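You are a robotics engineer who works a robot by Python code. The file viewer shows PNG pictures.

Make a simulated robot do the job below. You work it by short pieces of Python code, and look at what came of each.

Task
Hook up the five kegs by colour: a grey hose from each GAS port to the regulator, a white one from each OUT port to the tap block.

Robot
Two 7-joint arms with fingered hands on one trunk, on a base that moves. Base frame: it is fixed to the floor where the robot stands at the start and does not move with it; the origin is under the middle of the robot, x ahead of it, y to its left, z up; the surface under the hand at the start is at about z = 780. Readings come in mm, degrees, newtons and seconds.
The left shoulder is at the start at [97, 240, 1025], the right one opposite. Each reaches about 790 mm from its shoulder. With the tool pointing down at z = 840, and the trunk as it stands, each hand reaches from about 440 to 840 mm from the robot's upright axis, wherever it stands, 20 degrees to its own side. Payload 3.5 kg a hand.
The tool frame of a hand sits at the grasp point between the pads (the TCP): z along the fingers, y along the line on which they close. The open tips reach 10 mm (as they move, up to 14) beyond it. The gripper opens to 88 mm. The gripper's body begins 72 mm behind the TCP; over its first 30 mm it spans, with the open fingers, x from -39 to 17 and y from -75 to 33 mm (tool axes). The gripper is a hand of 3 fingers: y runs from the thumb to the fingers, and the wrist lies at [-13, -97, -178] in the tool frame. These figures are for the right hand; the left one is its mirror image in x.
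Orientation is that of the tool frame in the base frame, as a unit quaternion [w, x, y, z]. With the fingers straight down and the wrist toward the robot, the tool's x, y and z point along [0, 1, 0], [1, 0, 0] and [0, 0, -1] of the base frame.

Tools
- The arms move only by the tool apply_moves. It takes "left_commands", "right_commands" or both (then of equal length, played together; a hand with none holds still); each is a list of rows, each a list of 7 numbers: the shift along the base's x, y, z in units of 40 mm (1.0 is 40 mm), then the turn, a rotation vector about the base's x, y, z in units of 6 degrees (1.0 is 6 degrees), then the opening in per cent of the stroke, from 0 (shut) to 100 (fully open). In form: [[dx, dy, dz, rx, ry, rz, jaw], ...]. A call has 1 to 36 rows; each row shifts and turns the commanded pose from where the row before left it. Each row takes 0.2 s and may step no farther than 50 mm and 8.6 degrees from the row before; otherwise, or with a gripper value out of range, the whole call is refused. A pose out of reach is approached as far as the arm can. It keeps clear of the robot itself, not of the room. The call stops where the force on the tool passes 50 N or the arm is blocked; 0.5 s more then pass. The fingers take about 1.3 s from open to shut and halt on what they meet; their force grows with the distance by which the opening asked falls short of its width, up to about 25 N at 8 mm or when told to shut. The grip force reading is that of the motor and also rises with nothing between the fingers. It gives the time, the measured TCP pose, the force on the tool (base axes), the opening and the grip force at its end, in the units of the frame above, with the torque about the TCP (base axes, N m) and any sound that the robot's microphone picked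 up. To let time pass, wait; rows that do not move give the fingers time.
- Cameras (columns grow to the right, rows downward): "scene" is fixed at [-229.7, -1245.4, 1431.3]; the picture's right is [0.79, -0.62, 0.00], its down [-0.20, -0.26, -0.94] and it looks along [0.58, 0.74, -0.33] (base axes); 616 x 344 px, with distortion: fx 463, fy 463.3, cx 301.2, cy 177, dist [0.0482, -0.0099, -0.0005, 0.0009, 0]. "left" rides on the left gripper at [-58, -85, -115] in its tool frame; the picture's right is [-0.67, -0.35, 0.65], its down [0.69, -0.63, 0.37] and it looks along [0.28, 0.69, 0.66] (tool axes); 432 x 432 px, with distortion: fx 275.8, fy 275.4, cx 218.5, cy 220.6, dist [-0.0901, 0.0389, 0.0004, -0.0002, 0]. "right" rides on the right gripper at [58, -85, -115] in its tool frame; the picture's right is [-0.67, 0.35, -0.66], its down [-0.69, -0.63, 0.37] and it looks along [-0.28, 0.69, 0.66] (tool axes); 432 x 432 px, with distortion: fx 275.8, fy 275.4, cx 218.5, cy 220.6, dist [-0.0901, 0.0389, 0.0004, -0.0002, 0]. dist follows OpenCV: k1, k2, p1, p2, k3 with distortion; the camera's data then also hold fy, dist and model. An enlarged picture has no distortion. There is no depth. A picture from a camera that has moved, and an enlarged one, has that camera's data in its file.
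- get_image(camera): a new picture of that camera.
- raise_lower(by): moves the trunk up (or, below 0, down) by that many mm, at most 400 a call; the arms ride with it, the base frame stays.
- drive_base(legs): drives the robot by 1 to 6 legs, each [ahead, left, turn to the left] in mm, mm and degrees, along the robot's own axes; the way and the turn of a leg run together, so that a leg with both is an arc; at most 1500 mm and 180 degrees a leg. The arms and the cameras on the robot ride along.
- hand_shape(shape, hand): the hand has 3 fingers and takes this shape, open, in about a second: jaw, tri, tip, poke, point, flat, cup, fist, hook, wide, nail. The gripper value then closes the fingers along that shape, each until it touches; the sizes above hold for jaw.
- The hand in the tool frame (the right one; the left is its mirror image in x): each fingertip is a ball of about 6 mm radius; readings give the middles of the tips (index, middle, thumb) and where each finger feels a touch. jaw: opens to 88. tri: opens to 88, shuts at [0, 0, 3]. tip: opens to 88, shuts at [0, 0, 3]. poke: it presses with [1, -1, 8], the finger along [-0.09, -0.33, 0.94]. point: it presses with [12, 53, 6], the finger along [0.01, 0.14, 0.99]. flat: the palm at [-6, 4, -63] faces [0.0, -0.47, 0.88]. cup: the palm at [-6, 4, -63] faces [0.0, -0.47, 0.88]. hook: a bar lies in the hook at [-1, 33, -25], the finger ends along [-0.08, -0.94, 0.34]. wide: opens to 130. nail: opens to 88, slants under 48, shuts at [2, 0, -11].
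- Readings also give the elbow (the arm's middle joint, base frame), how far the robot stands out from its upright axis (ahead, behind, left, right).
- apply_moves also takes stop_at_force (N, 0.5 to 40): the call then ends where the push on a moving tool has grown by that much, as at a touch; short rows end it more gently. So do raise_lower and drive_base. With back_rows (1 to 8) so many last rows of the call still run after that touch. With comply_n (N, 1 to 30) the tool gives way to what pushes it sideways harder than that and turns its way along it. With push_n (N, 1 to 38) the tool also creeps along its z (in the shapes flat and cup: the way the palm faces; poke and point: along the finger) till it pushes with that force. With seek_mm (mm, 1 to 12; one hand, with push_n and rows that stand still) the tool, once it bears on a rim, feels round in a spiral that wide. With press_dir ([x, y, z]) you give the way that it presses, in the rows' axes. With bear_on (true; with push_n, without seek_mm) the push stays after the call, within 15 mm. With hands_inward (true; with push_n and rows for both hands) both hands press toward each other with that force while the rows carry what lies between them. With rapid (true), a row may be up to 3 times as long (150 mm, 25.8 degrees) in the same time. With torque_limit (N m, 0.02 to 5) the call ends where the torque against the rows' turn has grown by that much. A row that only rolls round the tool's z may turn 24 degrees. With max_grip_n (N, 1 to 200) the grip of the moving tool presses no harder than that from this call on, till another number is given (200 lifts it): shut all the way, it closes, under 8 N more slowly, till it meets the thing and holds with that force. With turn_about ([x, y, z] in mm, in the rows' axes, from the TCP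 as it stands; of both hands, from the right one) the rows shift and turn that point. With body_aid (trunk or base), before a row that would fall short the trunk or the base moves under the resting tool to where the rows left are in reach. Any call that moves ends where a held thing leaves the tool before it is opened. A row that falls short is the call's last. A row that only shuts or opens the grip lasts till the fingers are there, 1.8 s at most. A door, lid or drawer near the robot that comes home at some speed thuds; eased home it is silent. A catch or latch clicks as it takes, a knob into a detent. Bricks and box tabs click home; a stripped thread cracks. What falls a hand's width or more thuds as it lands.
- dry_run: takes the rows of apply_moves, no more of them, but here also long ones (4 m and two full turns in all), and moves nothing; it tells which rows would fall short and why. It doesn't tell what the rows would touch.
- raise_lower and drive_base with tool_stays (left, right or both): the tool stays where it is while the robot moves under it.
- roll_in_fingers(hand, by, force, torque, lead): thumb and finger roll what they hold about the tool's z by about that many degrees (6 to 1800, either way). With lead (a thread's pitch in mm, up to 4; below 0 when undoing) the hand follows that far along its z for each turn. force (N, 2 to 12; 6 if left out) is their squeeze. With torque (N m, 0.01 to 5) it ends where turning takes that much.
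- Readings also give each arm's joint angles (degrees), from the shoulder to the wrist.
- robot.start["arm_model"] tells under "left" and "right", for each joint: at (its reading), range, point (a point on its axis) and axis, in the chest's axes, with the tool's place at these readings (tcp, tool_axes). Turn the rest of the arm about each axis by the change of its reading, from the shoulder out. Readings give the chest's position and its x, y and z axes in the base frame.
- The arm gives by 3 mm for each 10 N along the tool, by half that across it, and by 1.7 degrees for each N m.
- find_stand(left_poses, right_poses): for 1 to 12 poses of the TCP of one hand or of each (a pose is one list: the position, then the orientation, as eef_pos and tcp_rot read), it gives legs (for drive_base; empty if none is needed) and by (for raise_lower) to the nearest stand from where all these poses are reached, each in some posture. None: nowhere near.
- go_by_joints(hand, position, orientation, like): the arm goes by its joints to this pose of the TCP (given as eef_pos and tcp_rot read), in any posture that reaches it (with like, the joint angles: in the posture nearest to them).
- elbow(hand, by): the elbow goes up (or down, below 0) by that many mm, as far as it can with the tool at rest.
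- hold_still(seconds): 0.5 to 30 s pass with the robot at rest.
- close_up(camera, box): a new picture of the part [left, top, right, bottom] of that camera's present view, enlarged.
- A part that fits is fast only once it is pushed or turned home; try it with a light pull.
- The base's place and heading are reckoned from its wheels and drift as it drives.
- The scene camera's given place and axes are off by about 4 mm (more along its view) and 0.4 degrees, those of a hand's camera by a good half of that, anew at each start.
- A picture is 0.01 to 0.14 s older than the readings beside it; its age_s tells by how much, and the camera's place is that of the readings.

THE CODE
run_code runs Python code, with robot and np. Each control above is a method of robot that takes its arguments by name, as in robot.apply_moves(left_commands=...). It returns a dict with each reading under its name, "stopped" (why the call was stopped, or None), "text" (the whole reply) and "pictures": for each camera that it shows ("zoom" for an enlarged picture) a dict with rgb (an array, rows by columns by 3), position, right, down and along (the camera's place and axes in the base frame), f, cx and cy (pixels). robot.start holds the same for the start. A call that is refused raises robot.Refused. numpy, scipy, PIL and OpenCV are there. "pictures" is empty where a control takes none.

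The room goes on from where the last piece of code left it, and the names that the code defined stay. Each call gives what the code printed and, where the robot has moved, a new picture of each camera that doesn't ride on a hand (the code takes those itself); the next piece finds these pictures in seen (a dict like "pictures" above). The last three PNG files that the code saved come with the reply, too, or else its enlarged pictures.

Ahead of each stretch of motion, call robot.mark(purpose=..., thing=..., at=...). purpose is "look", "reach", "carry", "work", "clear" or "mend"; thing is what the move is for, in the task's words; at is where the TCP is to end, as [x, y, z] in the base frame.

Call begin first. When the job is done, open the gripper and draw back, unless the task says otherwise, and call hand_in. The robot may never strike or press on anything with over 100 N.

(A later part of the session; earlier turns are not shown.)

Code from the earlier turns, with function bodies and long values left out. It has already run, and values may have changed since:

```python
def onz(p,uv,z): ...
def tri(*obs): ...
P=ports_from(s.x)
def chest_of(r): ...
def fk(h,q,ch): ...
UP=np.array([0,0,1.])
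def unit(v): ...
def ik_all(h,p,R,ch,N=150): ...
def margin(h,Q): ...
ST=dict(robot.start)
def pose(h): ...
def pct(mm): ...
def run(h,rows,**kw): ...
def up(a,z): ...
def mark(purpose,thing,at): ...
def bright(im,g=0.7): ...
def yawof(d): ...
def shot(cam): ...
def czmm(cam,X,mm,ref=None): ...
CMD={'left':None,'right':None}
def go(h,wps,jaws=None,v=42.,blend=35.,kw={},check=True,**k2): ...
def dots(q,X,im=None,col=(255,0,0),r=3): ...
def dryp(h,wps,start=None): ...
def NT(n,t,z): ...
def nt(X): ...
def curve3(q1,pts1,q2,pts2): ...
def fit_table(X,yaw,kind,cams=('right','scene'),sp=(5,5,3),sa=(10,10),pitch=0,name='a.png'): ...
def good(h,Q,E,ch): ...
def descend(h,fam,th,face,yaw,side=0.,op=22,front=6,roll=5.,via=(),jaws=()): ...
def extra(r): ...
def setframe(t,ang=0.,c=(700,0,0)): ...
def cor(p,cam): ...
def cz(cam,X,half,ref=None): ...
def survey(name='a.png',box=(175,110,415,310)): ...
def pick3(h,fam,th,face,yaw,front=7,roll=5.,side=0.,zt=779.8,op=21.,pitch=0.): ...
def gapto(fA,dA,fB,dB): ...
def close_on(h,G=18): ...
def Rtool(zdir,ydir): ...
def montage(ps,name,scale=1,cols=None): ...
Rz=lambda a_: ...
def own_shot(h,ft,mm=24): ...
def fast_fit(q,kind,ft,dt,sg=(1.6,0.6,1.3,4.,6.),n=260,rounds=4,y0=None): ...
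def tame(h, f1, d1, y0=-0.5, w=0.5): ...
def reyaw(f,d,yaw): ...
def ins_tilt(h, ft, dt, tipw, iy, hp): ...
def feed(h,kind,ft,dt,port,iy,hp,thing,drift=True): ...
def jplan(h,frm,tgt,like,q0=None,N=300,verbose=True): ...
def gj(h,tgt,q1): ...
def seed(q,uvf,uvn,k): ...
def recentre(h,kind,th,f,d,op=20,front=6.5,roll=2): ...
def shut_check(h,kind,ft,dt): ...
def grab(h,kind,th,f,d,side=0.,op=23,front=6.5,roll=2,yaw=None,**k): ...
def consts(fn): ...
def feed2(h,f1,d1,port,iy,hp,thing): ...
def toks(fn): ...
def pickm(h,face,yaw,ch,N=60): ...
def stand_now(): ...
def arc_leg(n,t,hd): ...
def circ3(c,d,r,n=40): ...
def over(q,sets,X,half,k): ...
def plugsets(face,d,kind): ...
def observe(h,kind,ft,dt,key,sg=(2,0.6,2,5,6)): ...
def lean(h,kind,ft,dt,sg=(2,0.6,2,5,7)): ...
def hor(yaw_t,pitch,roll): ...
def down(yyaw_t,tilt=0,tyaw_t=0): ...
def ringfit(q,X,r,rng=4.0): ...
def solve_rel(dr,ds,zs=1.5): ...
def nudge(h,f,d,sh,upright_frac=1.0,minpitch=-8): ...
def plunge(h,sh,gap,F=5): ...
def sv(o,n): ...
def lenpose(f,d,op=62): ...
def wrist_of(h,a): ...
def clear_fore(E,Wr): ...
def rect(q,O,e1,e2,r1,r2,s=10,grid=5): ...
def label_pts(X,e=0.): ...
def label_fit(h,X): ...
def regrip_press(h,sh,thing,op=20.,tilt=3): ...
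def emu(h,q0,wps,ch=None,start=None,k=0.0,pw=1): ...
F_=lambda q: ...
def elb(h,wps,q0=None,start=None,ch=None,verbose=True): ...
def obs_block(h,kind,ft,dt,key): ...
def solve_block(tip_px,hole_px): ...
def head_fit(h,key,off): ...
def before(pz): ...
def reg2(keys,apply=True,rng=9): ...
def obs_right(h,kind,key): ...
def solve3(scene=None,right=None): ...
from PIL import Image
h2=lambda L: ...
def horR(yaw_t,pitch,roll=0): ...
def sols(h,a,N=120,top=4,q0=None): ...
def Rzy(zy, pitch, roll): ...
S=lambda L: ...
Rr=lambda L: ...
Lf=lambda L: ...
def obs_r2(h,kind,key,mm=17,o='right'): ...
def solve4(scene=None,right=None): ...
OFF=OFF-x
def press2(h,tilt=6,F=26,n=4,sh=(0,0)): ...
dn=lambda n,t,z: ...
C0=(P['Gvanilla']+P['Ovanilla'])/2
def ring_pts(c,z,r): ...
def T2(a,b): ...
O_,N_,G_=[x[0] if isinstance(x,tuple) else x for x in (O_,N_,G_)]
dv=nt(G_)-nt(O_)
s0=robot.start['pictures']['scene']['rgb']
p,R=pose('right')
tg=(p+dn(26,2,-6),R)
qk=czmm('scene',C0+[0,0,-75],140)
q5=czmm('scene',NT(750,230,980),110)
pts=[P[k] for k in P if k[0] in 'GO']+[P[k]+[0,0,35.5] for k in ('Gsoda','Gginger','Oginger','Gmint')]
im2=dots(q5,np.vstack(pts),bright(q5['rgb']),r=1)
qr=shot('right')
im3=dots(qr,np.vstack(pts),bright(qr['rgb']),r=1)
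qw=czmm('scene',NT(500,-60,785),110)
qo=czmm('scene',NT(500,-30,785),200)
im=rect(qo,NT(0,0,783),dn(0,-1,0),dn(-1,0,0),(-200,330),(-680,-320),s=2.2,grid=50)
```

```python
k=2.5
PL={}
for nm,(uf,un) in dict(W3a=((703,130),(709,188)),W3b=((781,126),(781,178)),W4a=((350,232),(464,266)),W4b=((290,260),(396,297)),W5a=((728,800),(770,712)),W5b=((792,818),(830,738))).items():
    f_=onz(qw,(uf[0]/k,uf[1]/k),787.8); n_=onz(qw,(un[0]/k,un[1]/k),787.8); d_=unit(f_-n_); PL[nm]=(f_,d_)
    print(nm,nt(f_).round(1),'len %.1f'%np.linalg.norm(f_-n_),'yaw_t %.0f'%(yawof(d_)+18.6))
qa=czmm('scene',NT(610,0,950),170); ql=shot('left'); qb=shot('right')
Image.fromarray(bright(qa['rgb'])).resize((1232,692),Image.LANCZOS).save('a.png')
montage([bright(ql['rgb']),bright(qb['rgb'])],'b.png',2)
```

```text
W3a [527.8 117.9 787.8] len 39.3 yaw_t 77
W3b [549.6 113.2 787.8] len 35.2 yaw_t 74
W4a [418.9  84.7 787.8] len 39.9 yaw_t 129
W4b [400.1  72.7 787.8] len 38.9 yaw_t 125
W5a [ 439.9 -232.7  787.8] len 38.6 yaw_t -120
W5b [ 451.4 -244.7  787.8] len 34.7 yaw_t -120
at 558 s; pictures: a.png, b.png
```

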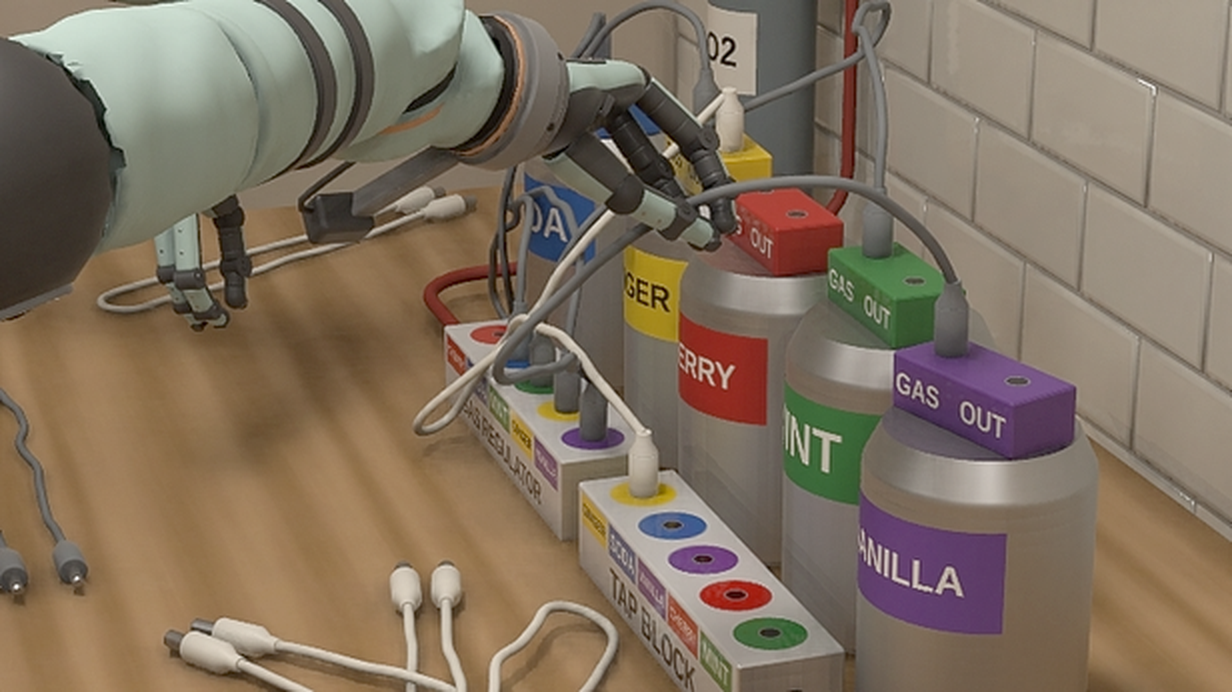

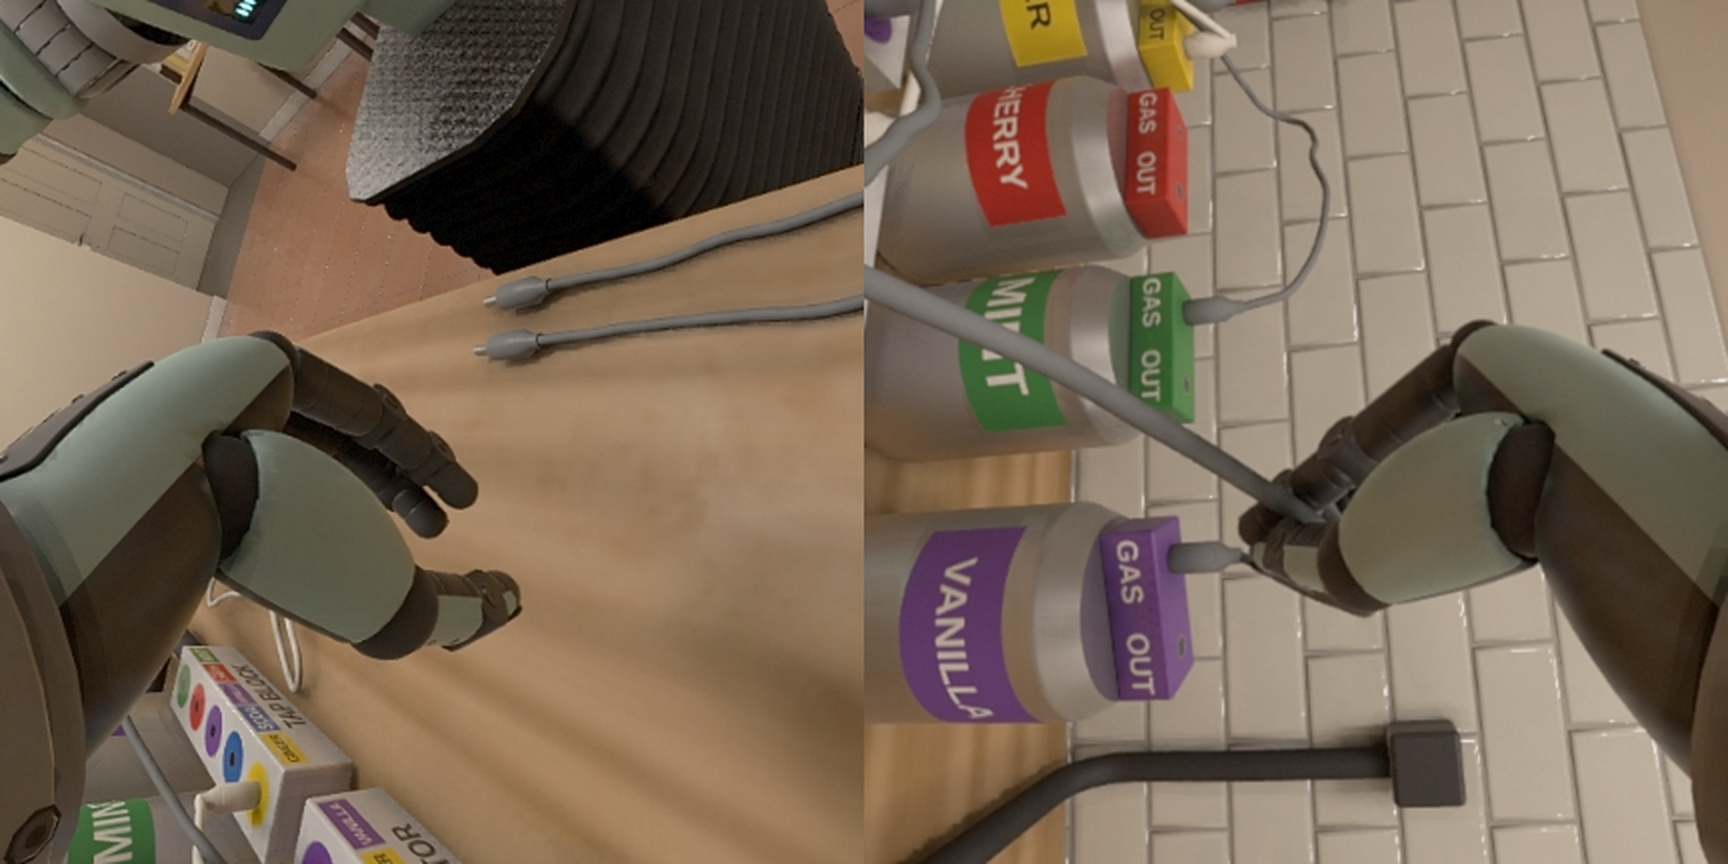

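```python
sc=h2([(650,228),(610,255),(570,290),(530,325),(503,355),(499,372),(515,378),(545,370),(570,360),(585,372),(593,385)])
print(curve3(qb,h2([(1290-864,505),(1200-864,455),(1100-864,400),(1000-864,345),(870-864,280)]),qa,sc))
print(curve3(qb,h2([(868-864,165),(900-864,135),(928-864,105),(918-864,65),(912-864,30),(915-864,3)]),qa,sc))
ch=chest_of(ST)
f_,d_=PL['W5b']
a,ft,dt=pick3('left','B',3,f_,yawof(d_),front=7,roll=2,op=22)
ins=ins_tilt('left',ft,dt,P['Tmint']+OFF+[0,0,9],-20,7.5)
wl=[(NT(450,60,870),hor(0,88,0)),up(a,30),a]
elb('left',wl); dryp('left',wl)
wl2=[up(a,25),(NT(530,-190,835),hor(25,60,0)),(NT(605,-110,868),hor(3,22,0)),ins[0]]
elb('left',wl+wl2); dryp('left',wl+wl2)
for w in wl+wl2: print('wrist',nt(wrist_of('left',w)).round())
```

```text
[[], [array([ 575., -102., 1035.])], [array([ 560.,  -92., 1018.])], [array([ 547.,  -83., 1003.])], [array([534., -73., 985.]), array([553., -61., 965.])]]
[[array([543., -39., 971.]), array([562., -19., 949.]), array([563., -18., 948.])], [array([551., -23., 969.]), array([578.,   6., 941.])], [array([561.,  -4., 965.]), array([596.,  37., 931.]), array([601.,  42., 927.])], [array([565.,  16., 957.]), array([600.,  60., 921.]), array([608.,  69., 915.])], [array([570.,  36., 948.]), array([605.,  86., 910.]), array([638., 131., 878.])], [array([577.,  56., 940.]), array([616., 115., 899.]), array([650., 165., 865.])]]
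  end [  65.    5.  -42.  132. -162.   84.  170.] elbow [319. 207. 839.] min clear 59 min ez 839 err 307.8 margin 2
  end [  70.   -0.  -42.  139. -162.   85.  170.] elbow [325. 173. 861.] min clear 81 min ez 861 err 382.3 margin 2
  end [  65.    5.  -42.  132. -162.   84.  170.] elbow [319. 207. 839.] min clear 59 min ez 839 err 307.7 margin 2
  end [  65.    5.  -42.  132. -162.   84.  170.] elbow [319. 207. 839.] min clear 59 min ez 839 err 307.8 margin 2
v 42 15 left hand would fall short: row 12 (row 12: the arm would meet the robot's body; short by 26.0 mm and 5.0 degrees; another posture of the arm reaches the last pose; with body_aid the robot looks for a place from which the rows are in reach)
left fingertips at the last pose, as now bent (base frame): [[367.0, -384.0, 789.0], [378.0, -375.0, 788.0], [348.0, -355.0, 788.0]]
  end [ 106.  -21. -145.    4. -117.   34.  170.] elbow [297.  52. 964.] min clear 59 min ez 839 err 394.3 margin 2
  end [ 106.  -21. -145.    4. -117.   34.  170.] elbow [297.  52. 964.] min clear 81 min ez 861 err 382.3 margin 2
  end [ 106.  -21. -145.    4. -117.   34.  170.] elbow [297.  52. 964.] min clear 59 min ez 839 err 394.2 margin 2
  end [ 106.  -21. -145.    4. -117.   34.  170.] elbow [297.  52. 964.] min clear 59 min ez 839 err 394.4 margin 2
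v 42 28 left hand would fall short: row 11 (row 11: the arm would meet the robot's body; short by 11.0 mm and 2.0 degrees; another posture of the arm reaches the last pose; with body_aid the robot looks for a place from which the rows are in reach)
left fingertips at the last pose, as now bent (base frame): [[587.0, -320.0, 864.0], [589.0, -321.0, 878.0], [599.0, -287.0, 869.0]]
wrist [ 457.  157. 1048.]
wrist [ 380. -163.  994.]
wrist [ 380. -163.  964.]
wrist [ 380. -163.  989.]
wrist [ 419. -135.  996.]
wrist [440. -22. 947.]
wrist [484.   2. 904.]
at 558 s; pictures: scene
```

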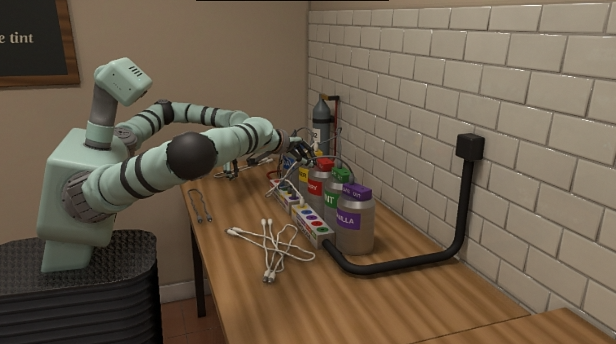

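```python
q0l=np.array(ST['left_joint angles']); print(q0l)
for nm,w in (('pick',a),('hover',up(a,40)),('ins',ins[0])):
    print(nm); sols('left',w,N=200,top=5,q0=q0l)
print(toks(good))
```

```text
[ 90.4  88.5 -73.5  98.  -71.5  96.7  46.1]
pick
    [111.   1. -89.  68.  75. -68.  98.] m 24 elbow [ 363.  114. 1037.] dq 165.0
    [ 113.    1.  -92.   68. -139.   66. -118.] m 24 elbow [ 362.  111. 1046.] dq 164.0
    [  75.  -16.  -40.   67.  158.   97. -167.] m 5 elbow [293.  98. 883.] dq 230.0
    [ 71. -21. -32.  66.  28. -97.  65.] m 2 elbow [268.  84. 870.] dq 194.0
hover
    [117.   4. -90.  70.  82. -69.  98.] m 27 elbow [ 363.  115. 1073.] dq 165.0
    [ 117.    4.  -90.   70. -136.   69. -120.] m 27 elbow [ 363.  115. 1073.] dq 166.0
    [  81.  -14.  -39.   69.   44. -103.   76.] m 9 elbow [307.  96. 904.] dq 200.0
    [  81.  -14.  -39.   69.  160.  103. -168.] m 4 elbow [307.  96. 904.] dq 231.0
ins
    [ 96.  27. -89.  80.  -5. -47.  39.] m 50 elbow [401. 261. 997.] dq 144.0
    [ 72.  18. -52.  80.  -1. -38. -11.] m 41 elbow [357. 259. 879.] dq 135.0
    [ 106.   26. -104.   80.  150.   51. -151.] m 14 elbow [ 404.  241. 1042.] dq 221.0
    [ 78.  22. -62.  80. 156.  40. 163.] m 8 elbow [374. 268. 910.] dq 227.0
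E, ch 0 BINARY_SUBSCR - ch 1 BINARY_SUBSCR @ El, El None None BUILD_SLICE 1 BUILD_TUPLE BINARY_SUBSCR h 'left' bool(==) to L1 1 to L2 -1 * side E None None BUILD_SLICE 2 BUILD_TUPLE BINARY_SUBSCR 870 > E tn @ 200 < | side 210 > El None None BUILD_SLICE 0 BUILD_TUPLE BINARY_SUBSCR 220 > | & E tt @ 870 < & RETURN_VALUE
at 558 s; pictures: none, as the robot has not moved
```

```python
hovW=up(a,45)
q1=jplan('left',None,hovW,[117,4,-90,70,82,-69,98])
print(q1)
pr,Rr0=pose('right'); print('right cam',nt(pr+Rr0@[58,-85,-115]).round(),'wrist',nt(pr+Rr0@[-13,-97,-178]).round(),'elbow',nt(ST['right_elbow']).round())
```

```text
q1 [117.   4. -89.  70.  82. -69.  98.]
  tcp [468. 297. 893.] wrist [ 514.  383. 1071.] elbow [ 263.  520. 1095.] cam [463. 411. 996.]
  tcp [503. 205. 908.] wrist [ 536.  333. 1062.] elbow [ 299.  495. 1085.] cam [487. 340. 980.]
  tcp [531. 117. 933.] wrist [ 550.  279. 1055.] elbow [ 331.  463. 1078.] cam [501. 263. 975.]
  tcp [555.  38. 961.] wrist [ 557.  221. 1049.] elbow [ 358.  427. 1074.] cam [507. 184. 977.]
  tcp [575. -31. 982.] wrist [ 556.  161. 1045.] elbow [ 380.  386. 1072.] cam [505. 106. 986.]
  tcp [590. -91. 990.] wrist [ 547.  100. 1041.] elbow [ 395.  342. 1071.] cam [498.  33. 995.]
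  tcp [ 594. -143.  980.] wrist [ 529.   40. 1038.] elbow [ 403.  296. 1072.] cam [ 485.  -36. 1001.]
  tcp [ 584. -186.  955.] wrist [ 503.  -17. 1034.] elbow [ 403.  249. 1073.] cam [ 465.  -98. 1001.]
  tcp [ 557. -217.  917.] wrist [ 469.  -71. 1028.] elbow [ 397.  203. 1074.] cam [ 438. -154.  992.]
  tcp [ 514. -234.  875.] wrist [ 428. -121. 1020.] elbow [ 383.  158. 1075.] cam [ 401. -200.  975.]
  tcp [ 458. -235.  836.] wrist [ 380. -164. 1009.] elbow [ 363.  116. 1074.] cam [ 355. -234.  951.]
[117.4   3.9 -89.   70.   82.4 -69.5  97.6]
right cam [ 455. -128. 1070.] wrist [ 443. -172. 1154.] elbow [ 255. -392. 1181.]
at 558 s; pictures: none, as the robot has not moved
```

```python
obs=[NT(*x) for x in [(595,-118,1058),(575,-102,1035),(547,-83,1003),(530,-60,975),(551,-23,969),(561,-4,965),(578,6,941),(577,56,940),(600,60,921),(605,86,910),(616,115,899),(650,165,865),(646,152,893),(640,199,896),(643,245,879),(620,277,835),(580,280,800),(686,230,933)]]
obs+= [pr+Rr0@np.array(x) for x in ([58,-85,-115],[58,-110,-130],[0,0,0],[0,-30,-90],[-13,-97,-178])]
obs=np.array(obs)
def hand_pts(p,R): return p+np.array([[0,0,0],[0,20,-30],[0,-30,-30],[0,0,-70],[10,-50,-110],[-58,-85,-115],[13,-97,-178]])@R.T
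def jclear(q0,q1):
    m=999; zmin=9999
    for s in np.linspace(0,1,25):
        o=fk('left',q0+(q1-q0)*s,ch); H=hand_pts(o[0],o[1]); zmin=min(zmin,H[:,2].min())
        m=min(m,np.linalg.norm(H[:,None]-obs[None],axis=2).min())
    return m,zmin
best=[]
for n_,t_,z_,yw,pt in [(420,120,860,20,80),(420,60,860,30,80),(400,60,870,40,85),(440,140,860,10,60),(400,140,880,30,70),(420,0,850,40,85),(400,-40,850,50,88),(450,60,850,20,60)]:
    w=(NT(n_,t_,z_),hor(yw,pt,0)); o=ik_all('left',w[0],w[1],ch,N=100); Q,E=o[0],o[1]
    gd=good('left',Q,E,ch)&(Q[:,5]<0)&(np.abs(Q[:,4])<140); Q=Q[gd]
    if not len(Q): print(n_,t_,'none'); continue
    i=np.argmin(np.abs(Q[:,2]+85)); print((n_,t_,z_,yw,pt),Q[i].round(),'m %.0f'%margin('left',Q[i:i+1])[0],np.round(jclear(q0l,Q[i])))
```

```text
(420, 120, 860, 20, 80) [103.  77. -87. 136.  82. -50.  37.] m 8 [ 75. 860.]
(420, 60, 860, 30, 80) [103.  62. -82. 133.  76. -67.  66.] m 11 [ 59. 860.]
(400, 60, 870, 40, 85) [109.  62. -86. 137.  78. -70.  83.] m 7 [ 73. 870.]
(440, 140, 860, 10, 60) [ 93.  81. -80. 141.  62. -53.  30.] m 3 [ 82. 860.]
(400, 140, 880, 30, 70) [-26. 147.  46. 141.  61. -39.  72.] m 0 [147. 881.]
(420, 0, 850, 40, 85) [106.  49. -84. 126.  76. -74.  84.] m 18 [ 39. 850.]
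(400, -40, 850, 50, 88) [112.  39. -88. 123.  78. -80. 105.] m 21 [ 33. 850.]
(450, 60, 850, 20, 60) [102.  58. -86. 134.  60. -74.  59.] m 10 [ 54. 850.]
at 558 s; pictures: none, as the robot has not moved
```

```python
w=(NT(425,110,860),hor(22,80,0))
q1=jplan('left',None,w,[103,75,-87,135,82,-52,40],verbose=False); print(q1,jclear(q0l,q1))
wl=[(NT(438,-80,842),hor(48,86,0)),up(a,30)]
elb('left',wl+[a],q0=q1,start=w)
mark('reach','white hose for mint: first plug',a[0])
gj('left',w,q1)
if dryp('left',wl+[a]):
    r=go('left',wl,jaws=[pct(22),pct(22)],v=38)
    res=fit_table(PL['W5b'][0],yawof(PL['W5b'][1]),'W',cams=('left','scene'),sp=(3,3,1.5),sa=(6,6))
```

```text
Traceback (most recent call last):
  File "code308", line 3, in <module>
    q1=jplan('left',None,w,[103,75,-87,135,82,-52,40],verbose=False); print(q1,jclear(q0l,q1))
  File "code103", line 2, in jplan
    ch=chest_of(ST); Q,E=ik_all(h,*tgt,ch,N); g=good(h,Q,E,ch)&(margin(h,Q)>12); Q=Q[g]; q1=Q[np.argmin(np.linalg.norm(Q-like,axis=1))]
                                                                                              ~~~~~~~~~^^^^^^^^^^^^^^^^^^^^^^^^^^^^^^^
ValueError: attempt to get argmin of an empty sequence
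at 558 s; pictures: none, as the robot has not moved
```

```python
for n_,t_,z_,yw,pt in [(445,120,850,22,85),(440,100,845,22,88),(430,90,845,15,88),(450,140,845,20,88),(425,80,850,10,88),(440,120,840,5,88)]:
    w=(NT(n_,t_,z_),hor(yw,pt,0)); o=ik_all('left',w[0],w[1],ch,N=100); Q,E=o[0],o[1]
    gd=good('left',Q,E,ch)&(Q[:,5]<0)&(np.abs(Q[:,4])<140); Q=Q[gd]
    if not len(Q): print(n_,t_,'none'); continue
    i=np.argmin(np.abs(Q[:,2]+85)); print((n_,t_,z_,yw,pt),Q[i].round(),'m %.0f'%margin('left',Q[i:i+1])[0],np.round(jclear(q0l,Q[i])))
```

```text
(445, 120, 850, 22, 85) [103.  76. -88. 128.  90. -46.  29.] m 16 [ 52. 850.]
(440, 100, 845, 22, 88) [103.  72. -88. 126.  91. -46.  31.] m 18 [ 46. 845.]
(430, 90, 845, 15, 88) [102.  71. -87. 125.  96. -45.  21.] m 19 [ 45. 845.]
(450, 140, 845, 20, 88) [ 94.  78. -80. 125. 100. -48.  15.] m 19 [ 61. 845.]
(425, 80, 850, 10, 88) [103.  69. -86. 124. 102. -46.  14.] m 20 [ 43. 850.]
(440, 120, 840, 5, 88) [102.  74. -90. 121. 115. -43. -10.] m 23 [ 46. 840.]
at 558 s; pictures: none, as the robot has not moved
```

```python
w=(NT(425,115,860),hor(22,80,0))
o=ik_all('left',w[0],w[1],ch,N=200); Q,E=o[0],o[1]
gd=good('left',Q,E,ch)&(Q[:,5]<0)&(np.abs(Q[:,4])<140); Q=Q[gd]; q1=Q[np.argmin(np.abs(Q[:,2]+85))]; print(q1,jclear(q0l,q1))
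wl=[(NT(438,-80,842),hor(48,86,0)),up(a,30)]
if elb('left',wl+[a],q0=q1,start=w)>90 and jclear(q0l,q1)[0]>65:
    mark('reach','white hose for mint: first plug',a[0])
    gj('left',w,q1)
    if dryp('left',wl+[a]):
        r=go('left',wl,jaws=[pct(22),pct(22)],v=38)
        res=fit_table(PL['W5b'][0],yawof(PL['W5b'][1]),'W',cams=('left','scene'),sp=(3,3,1.5),sa=(6,6))
```

```text
[103.4  75.8 -86.3 135.   80.7 -51.8  40.8] (np.float64(71.7788230579173), np.float64(859.9997841807017))
  end [ 97.  -1. -72.  68.  64. -82.  92.] elbow [358. 123. 975.] min clear 185 min ez 975 err 0.0 margin 10
  end [104.   1. -81.  68.  70. -76.  95.] elbow [ 363.  120. 1007.] min clear 185 min ez 1007 err 0.0 margin 10
  end [105.   1. -81.  68.  70. -75.  96.] elbow [ 363.  120. 1009.] min clear 185 min ez 1009 err 0.0 margin 10
  end [108.   1. -86.  68.  73. -71.  97.] elbow [ 364.  117. 1026.] min clear 185 min ez 1026 err 0.0 margin 10
t 561.4  l p [439.8, -25.7, 860.0] F [-0.7, 0.9, 0.4] w 23.4 gf 0.0 q [104, 76, -86, 136, 81, -53, 42] ez 1105
   | stops so far: 1
v 42 9 every row is in reach
left fingertips at the last pose, as now bent (base frame): [[366.0, -385.0, 789.0], [377.0, -376.0, 788.0], [347.0, -356.0, 788.0]]
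t 564.7  l p [358.2, -368.8, 821.1] F [0.1, 0.3, -0.5] w 22.9 gf 0.0 q [112, 3, -83, 70, 77, -75, 97] ez 1040
   | stops so far: 1
   err [-1.1 -0.5  0.3] ang 0.59 rows 12
plug [ 348.5 -376.7  786.9] nt [ 450.4 -245.9  786.9] yaw -137.1 pitch -0.3 sc 0.37
at 565 s; pictures: scene, a.png
```

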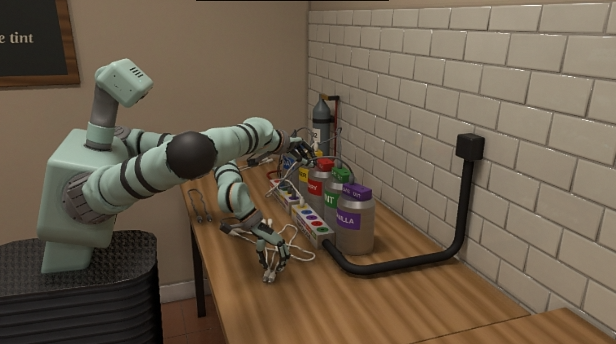

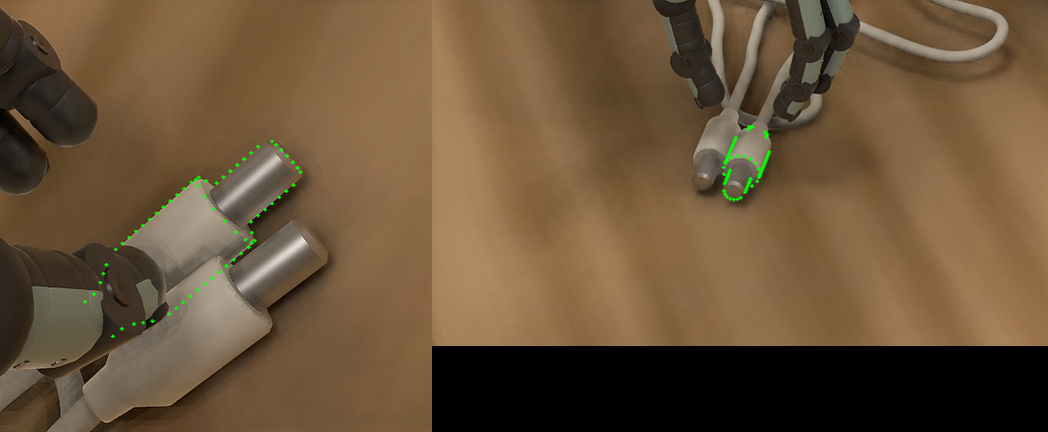

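```python
fb,db=res[0].copy(),res[1].copy()
res2=fit_table(PL['W5a'][0],yawof(PL['W5a'][1]),'W',cams=('left','scene'),sp=(3,3,1.5),sa=(6,6))
fa,da=res2[0].copy(),res2[1].copy()
lat=np.cross(UP,db); print('along',(fa-fb)@db,'lateral',(fa-fb)@lat,'at neck',((fa-23*da)-(fb-23*db))@lat)
print(toks(descend))
```

```text
plug [ 342.4 -361.8  786.8] nt [ 439.9 -233.7  786.8] yaw -137.9 pitch -4.2 sc 0.41
along -5.709223246117114 lateral -15.044123659772145 at neck -14.72526072894591
pick3 + NULL h, fam th, face yaw, op side, front roll ('op', 'side', 'front', 'roll') CALL_KW UNPACK_SEQUENCE a, ft dt settle + NULL h CALL go + NULL h list + NULL via CALL up + NULL a 1.5 CALL BUILD_LIST + via TO_BOOL to L1 22 to L2 40 list + NULL jaws CALL pct + NULL op CALL BUILD_LIST + 15 ('v', 'jaws', 'blend') CALL_KW r r 'stopped' BINARY_SUBSCR TO_BOOL to L3 ST h '_force' + BINARY_SUBSCR 2 BINARY_SUBSCR 8 bool(>) to L4 print + NULL 'check!' CALL None pose + NULL h CALL UNPACK_SEQUENCE p R a 0 BINARY_SUBSCR p - e -1.0 e 2 STORE_SUBSCR e None 2 COPY COPY COPY BINARY_SLICE 0.7 *= SWAP SWAP SWAP STORE_SLICE run + NULL h BUILD_LIST e 40 / tolist + NULL|self CALL LIST_EXTEND 0 LIST_APPEND 0 LIST_APPEND 0 LIST_APPEND pct + NULL op CALL LIST_APPEND 0 0 0 0 0 0 pct + NULL op CALL BUILD_LIST BUILD_LIST 3.5 BUILD_LIST (0, 0, -1) LIST_EXTEND ('push_n', 'press_dir') CALL_KW r None CMD h STORE_SUBSCR print + NULL '   above nominal %.1f' pose + NULL h CALL 0 BINARY_SUBSCR 2 BINARY_SUBSCR a 0 BINARY_SUBSCR 2 BINARY_SUBSCR - % 'xy' pose + NULL h CALL 0 BINARY_SUBSCR a 0 BINARY_SUBSCR - None 2 BINARY_SLICE CALL ft, dt pose + NULL h CALL 0 BINARY_SUBSCR 2 BINARY_SUBSCR a 0 BINARY_SUBSCR 2 BINARY_SUBSCR - BUILD_TUPLE RETURN_VALUE
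at 565 s; pictures: a.png
```

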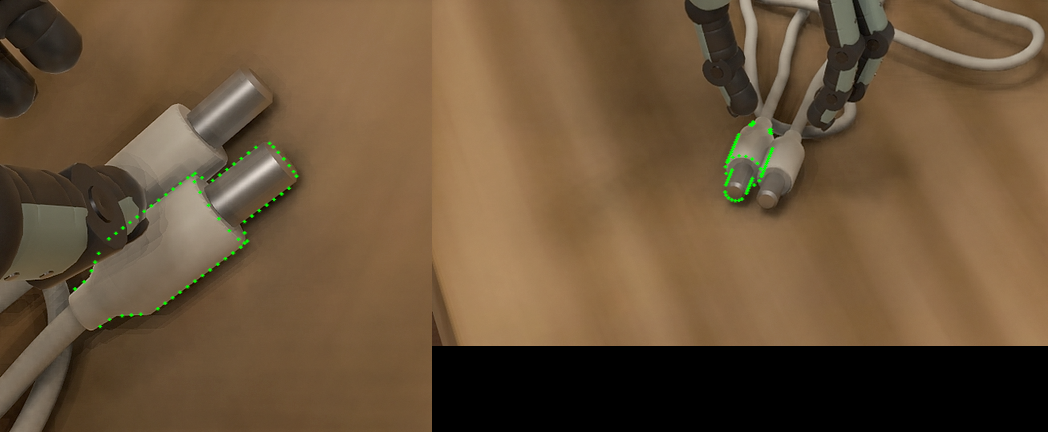

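```python
a,ft,dt=pick3('left','B',2,fb,yawof(db),front=7,roll=0,op=22)
pS=a[0]-lat*8.3; pS[2]=808.5
print(a[1].round(2), ft)
mark('work','white hose for mint: part its two plugs',pS-[0,0,3])
r=go('left',[(pS,a[1])],jaws=[pct(2)],v=10)
p,R=pose('left'); e_=pS-p; print(e_)
r=run('left',[[e_[0]*0.7/40,e_[1]*0.7/40,-1.5/40,0,0,0,pct(2)],[0,0,0,0,0,0,pct(2)]],push_n=1.8,press_dir=[0,0,-1]); CMD['left']=None
q3=czmm('left',fb,35); qs=czmm('scene',fb,25)
montage([bright(q3['rgb']),bright(qs['rgb'])],'a.png',1.4)
```

```text
[[ 0.7  0.7 -0. ]
 [ 0.7 -0.7 -0. ]
 [-0.   0.  -1. ]] [-12.    0.    4.2]
t 565.6  l p [352.3, -363.9, 807.6] F [0.8, 0.6, 0.3] w 5.4 gf 7.1 q [111, 2, -84, 69, 79, -77, 99] ez 1040
   | stops so far: 1
   err [ 0.1 -1.  -0.9] ang 0.36 rows 2
[-0.1  1.   0.9]
t 566.3  l p [352.7, -362.4, 805.2] F [0.1, 0.4, 1.1] w 3.5 gf 0.0 q [111, 2, -84, 70, 78, -77, 100] ez 1038
   | stops so far: 1
at 566 s; pictures: scene, a.png
```

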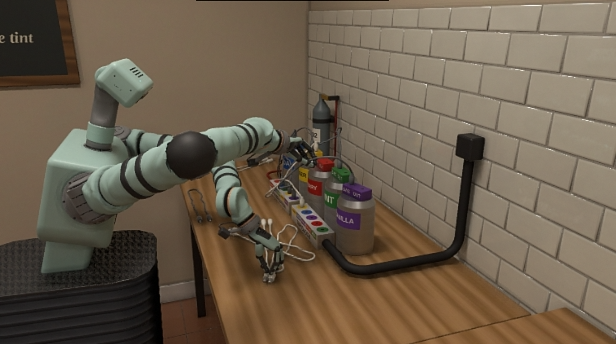

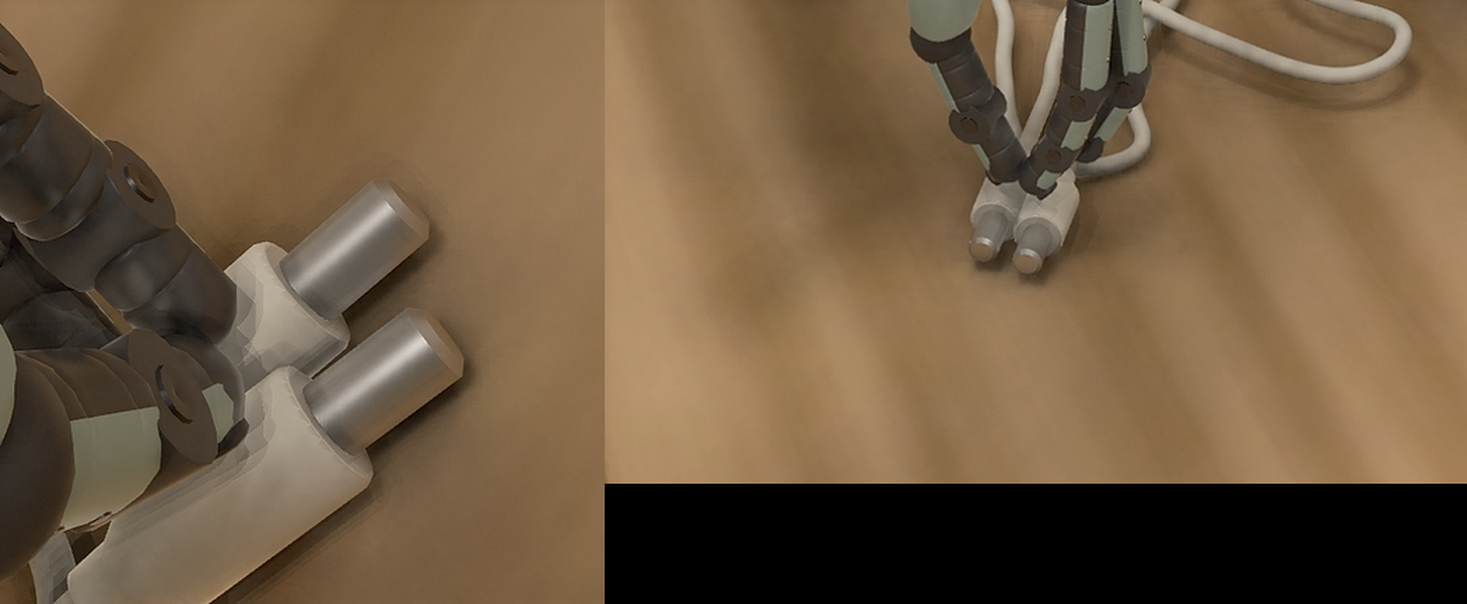

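```python
r=run('left',[[0,0,-0.8/40,0,0,0,pct(3)]]+[[0,0,-0.45/40,0,0,0,pct(o)] for o in (8,13,18,23,28,33)],push_n=2.2,press_dir=[0,0,-1]); CMD['left']=None
r=run('left',[[0,0,7/40,0,0,0,pct(33)]]*2); CMD['left']=None
q3=czmm('left',fb,45); qs=czmm('scene',fb,25)
montage([bright(q3['rgb']),bright(qs['rgb'])],'a.png',1.4)
```

```text
t 568.3  l p [352.7, -363.0, 800.9] F [0.2, 0.6, -0.2] w 33.4 gf 0.1 q [110, 1, -85, 69, 78, -76, 100] ez 1034
   | stops so far: 1
t 569.2  l p [352.0, -362.5, 814.1] F [0.4, -0.1, 0.0] w 33.5 gf 0.1 q [112, 2, -83, 70, 79, -78, 100] ez 1044
   | stops so far: 1
at 569 s; pictures: scene, a.png
```

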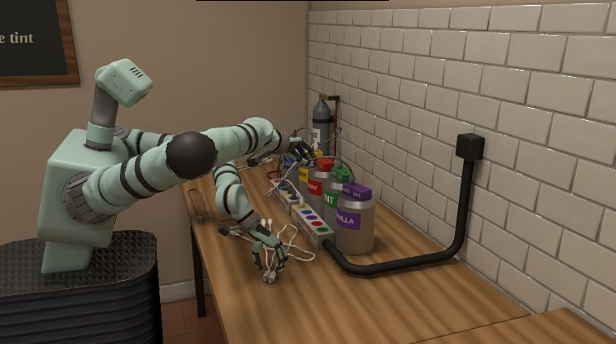

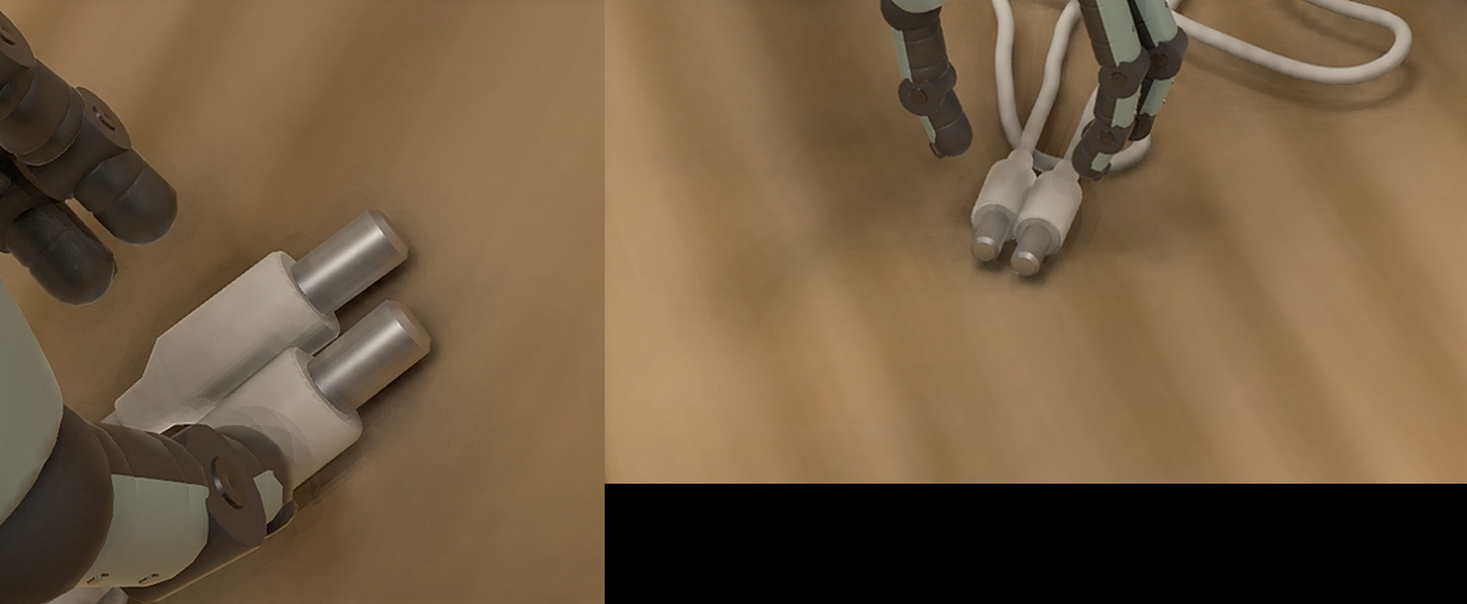

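```python
res=fit_table(fb,yawof(db),'W',cams=('left',),sp=(1.5,1.5,0.5),sa=(3,2)); fb2,db2=res[0].copy(),res[1].copy()
db=unit(np.r_[db2[:2],0]); lat=np.cross(UP,db); fb=np.r_[fb2[:2],787.3]
a,ft,dt=pick3('left','B',3,fb,yawof(db),front=7.5,roll=2,op=22,side=8.9)
print(ft,(a[0]-fb)@lat)
s0=a[0]-db*13; s0[2]=805
mark('reach','white hose for mint: first plug',a[0])
r=go('left',[(s0,a[1])],jaws=[pct(22)],v=12)
p,R=pose('left'); e_=s0-p; print(e_)
st=db*13/8/40
r=run('left',[[e_[0]*0.7/40,e_[1]*0.7/40,-2.5/40,0,0,0,pct(22)]]+[[st[0],st[1],-0.5/40,0,0,0,pct(22)]]*8,push_n=4,press_dir=[0,0,-1]); CMD['left']=None
print('above',pose('left')[0]-a[0])
q3=czmm('left',fb,35); qs=czmm('scene',fb,25)
montage([bright(q3['rgb']),bright(qs['rgb'])],'a.png',1.4)
```

```text
plug [ 348.4 -378.1  786. ] nt [ 450.8 -247.2  786. ] yaw -139.0 pitch -4.7 sc 0.48
[-12.5   0.    3.9] 9.51287082961202
t 570.4  l p [374.0, -368.2, 805.2] F [0.1, 0.2, 0.1] w 20.8 gf 0.1 q [109, 3, -84, 67, 76, -73, 94] ez 1030
   | stops so far: 1
   err [-0.   0.2  0.2] ang 0.38 rows 4
[ 0.  -0.2 -0.2]
t 572.6  l p [364.5, -377.6, 790.6] F [-1.2, 0.6, -0.4] w 21.7 gf 0.1 q [108, 0, -84, 64, 74, -72, 94] ez 1020
   | left_touch: [-, -, [-0.5, -22.6, 4.6]]
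   | stops so far: 1
above [ 0.3 -0.6 -0.2]
at 573 s; pictures: scene, a.png
```

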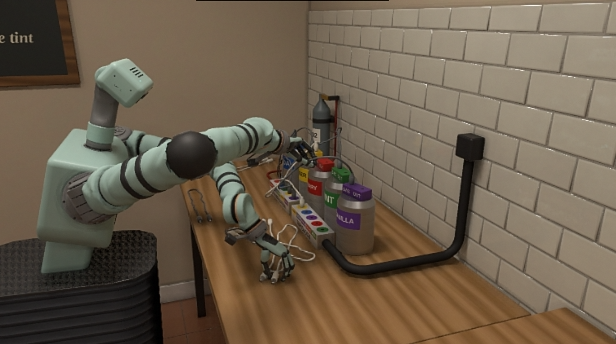

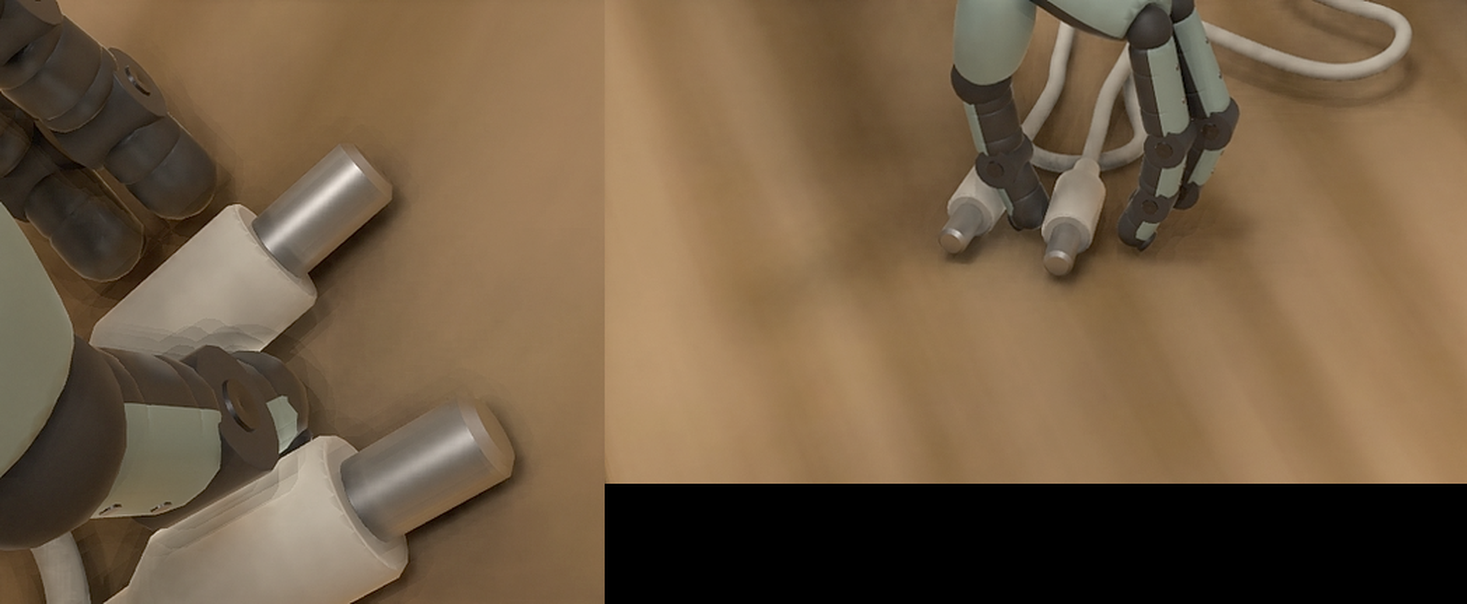

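```python
q3=own_shot('left',ft); ff=fast_fit(q3,'W',ft+[0,-3,0],dt,sg=(2,1.5,0.6,6,3))
print(ff[0],ff[1])
Image.fromarray(ff[2]).save('b.png')
if -15.5<ff[0][0]<-11.3:
    g=shut_check('left','W',np.r_[ff[0][0],0,ft[2]],dt); print(g)
```

```text
inhand [-11.7  -1.7   4.6] yaw 3.9 pitch 7.2 z0 3.1 y0 -2.5 sc 0.237 [0.72]
[-11.7  -1.7   4.6] [-1.   0.1  0.1]
t 574.3  l p [364.2, -377.5, 790.1] F [-0.9, -0.1, 4.3] w 12.1 gf 6.2 q [108, -1, -84, 64, 74, -72, 94] ez 1018
   | left_touch: [[-5.2, 7.0, 2.9], [8.6, 5.8, 3.5], [-0.7, -11.7, 5.8]]
   | stops so far: 1
inhand [-10.9   2.    3.5] yaw 3.5 pitch 5.8 z0 2.4 y0 1.3 sc 0.227 [0.75]
grip ok
(array([-11.4,   1.1,   2.3]), array([-1. ,  0.1,  0.1]), True)
at 574 s; pictures: scene, b.png, a.png
```

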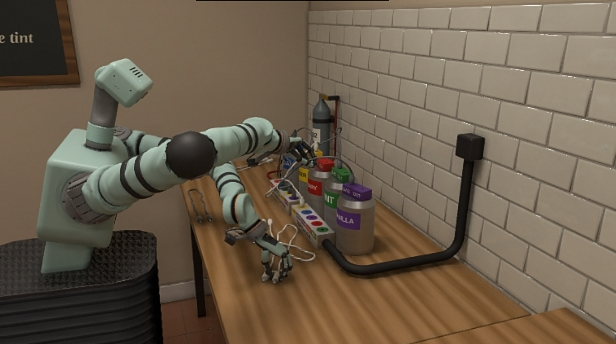

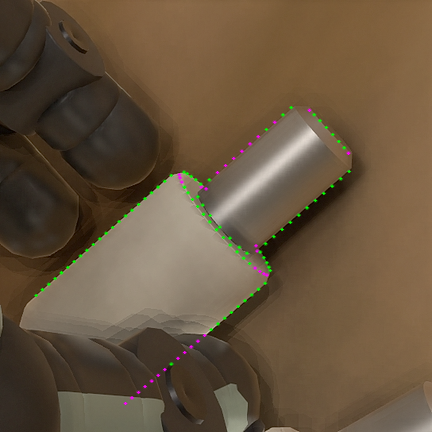

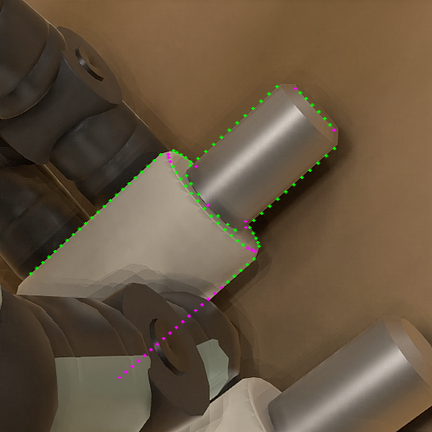

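```python
FT,DT=g[0],g[1]; FT[1]=0.3; DT=unit(DT*[1,0.3,1])
p,R=pose('left'); OFF=np.array([2.0,-2.4,0.3])
ins=ins_tilt('left',FT,DT,P['Tmint']+OFF+[0,0,10],-18,7.5)
wl=[(p+[0,0,20],R),(NT(470,-160,830),hor(48,82,0)),(NT(500,-85,850),hor(22,58,0)),(NT(575,-72,868),hor(8,28,0)),(ins[0][0]+dn(-18,6,5),ins[0][1]),ins[0]]
c_=elb('left',wl)
if c_>75 and dryp('left',wl):
    mark('carry','white hose for mint: plug to the mint tap port',ins[0][0])
    r=go('left',wl,v=24,blend=25,kw=dict(max_grip_n=14))
    if not r['stopped']: f2,d1=obs_block('left','W',FT,DT,'Tmint')
qa=czmm('scene',NT(560,-70,830),150)
Image.fromarray(bright(qa['rgb'])).resize((1232,692),Image.LANCZOS).save('b.png')
```

```text
end [ 84.  24. -70.  81.  -2. -46.  14.] elbow [386. 266. 934.] min clear 126 min ez 934 err 0.2 margin 23
  end [ 95.  27. -87.  81.  -1. -50.  34.] elbow [400. 259. 989.] min clear 126 min ez 989 err 0.2 margin 23
  end [ 97.  27. -89.  81.  -1. -50.  37.] elbow [402. 257. 998.] min clear 126 min ez 998 err 0.2 margin 23
  end [104.  26. -99.  81.   0. -53.  48.] elbow [ 404.  245. 1028.] min clear 126 min ez 1025 err 0.2 margin 23
v 42 15 every row is in reach
left fingertips at the last pose, as now bent (base frame): [[589.0, -313.0, 861.0], [591.0, -314.0, 875.0], [596.0, -291.0, 867.0]]
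t 580.4  l p [590.3, -303.6, 867.0] F [-1.2, 1.0, 0.2] w 10.7 gf 14.0 q [105, 26, -100, 81, 1, -53, 48] ez 1030
   | left_touch: [[-6.2, 5.5, 2.8], [10.7, 6.7, 3.7], [0.0, -8.2, 2.0]]
   | stops so far: 1
   err [ 0.5 -1.1 -1.3] ang 0.24 rows 28
inhand [-12.1  -0.1   2.2] yaw -0.2 pitch -3.1 z0 2.8 y0 -0.0 sc 0.169 [0.62]
dir [-0.165, 0.081, -0.983]
label: lateral -0.8 dz -0.2 sc 12.6 dir [0.8, 0.6, 0.0]
tip-port model [-2.   0.8  8.2] pitch 7.4
scene: tip px [336. 354.] hole px [365. 484.]
at 585 s; pictures: scene, a.png, b.png
```

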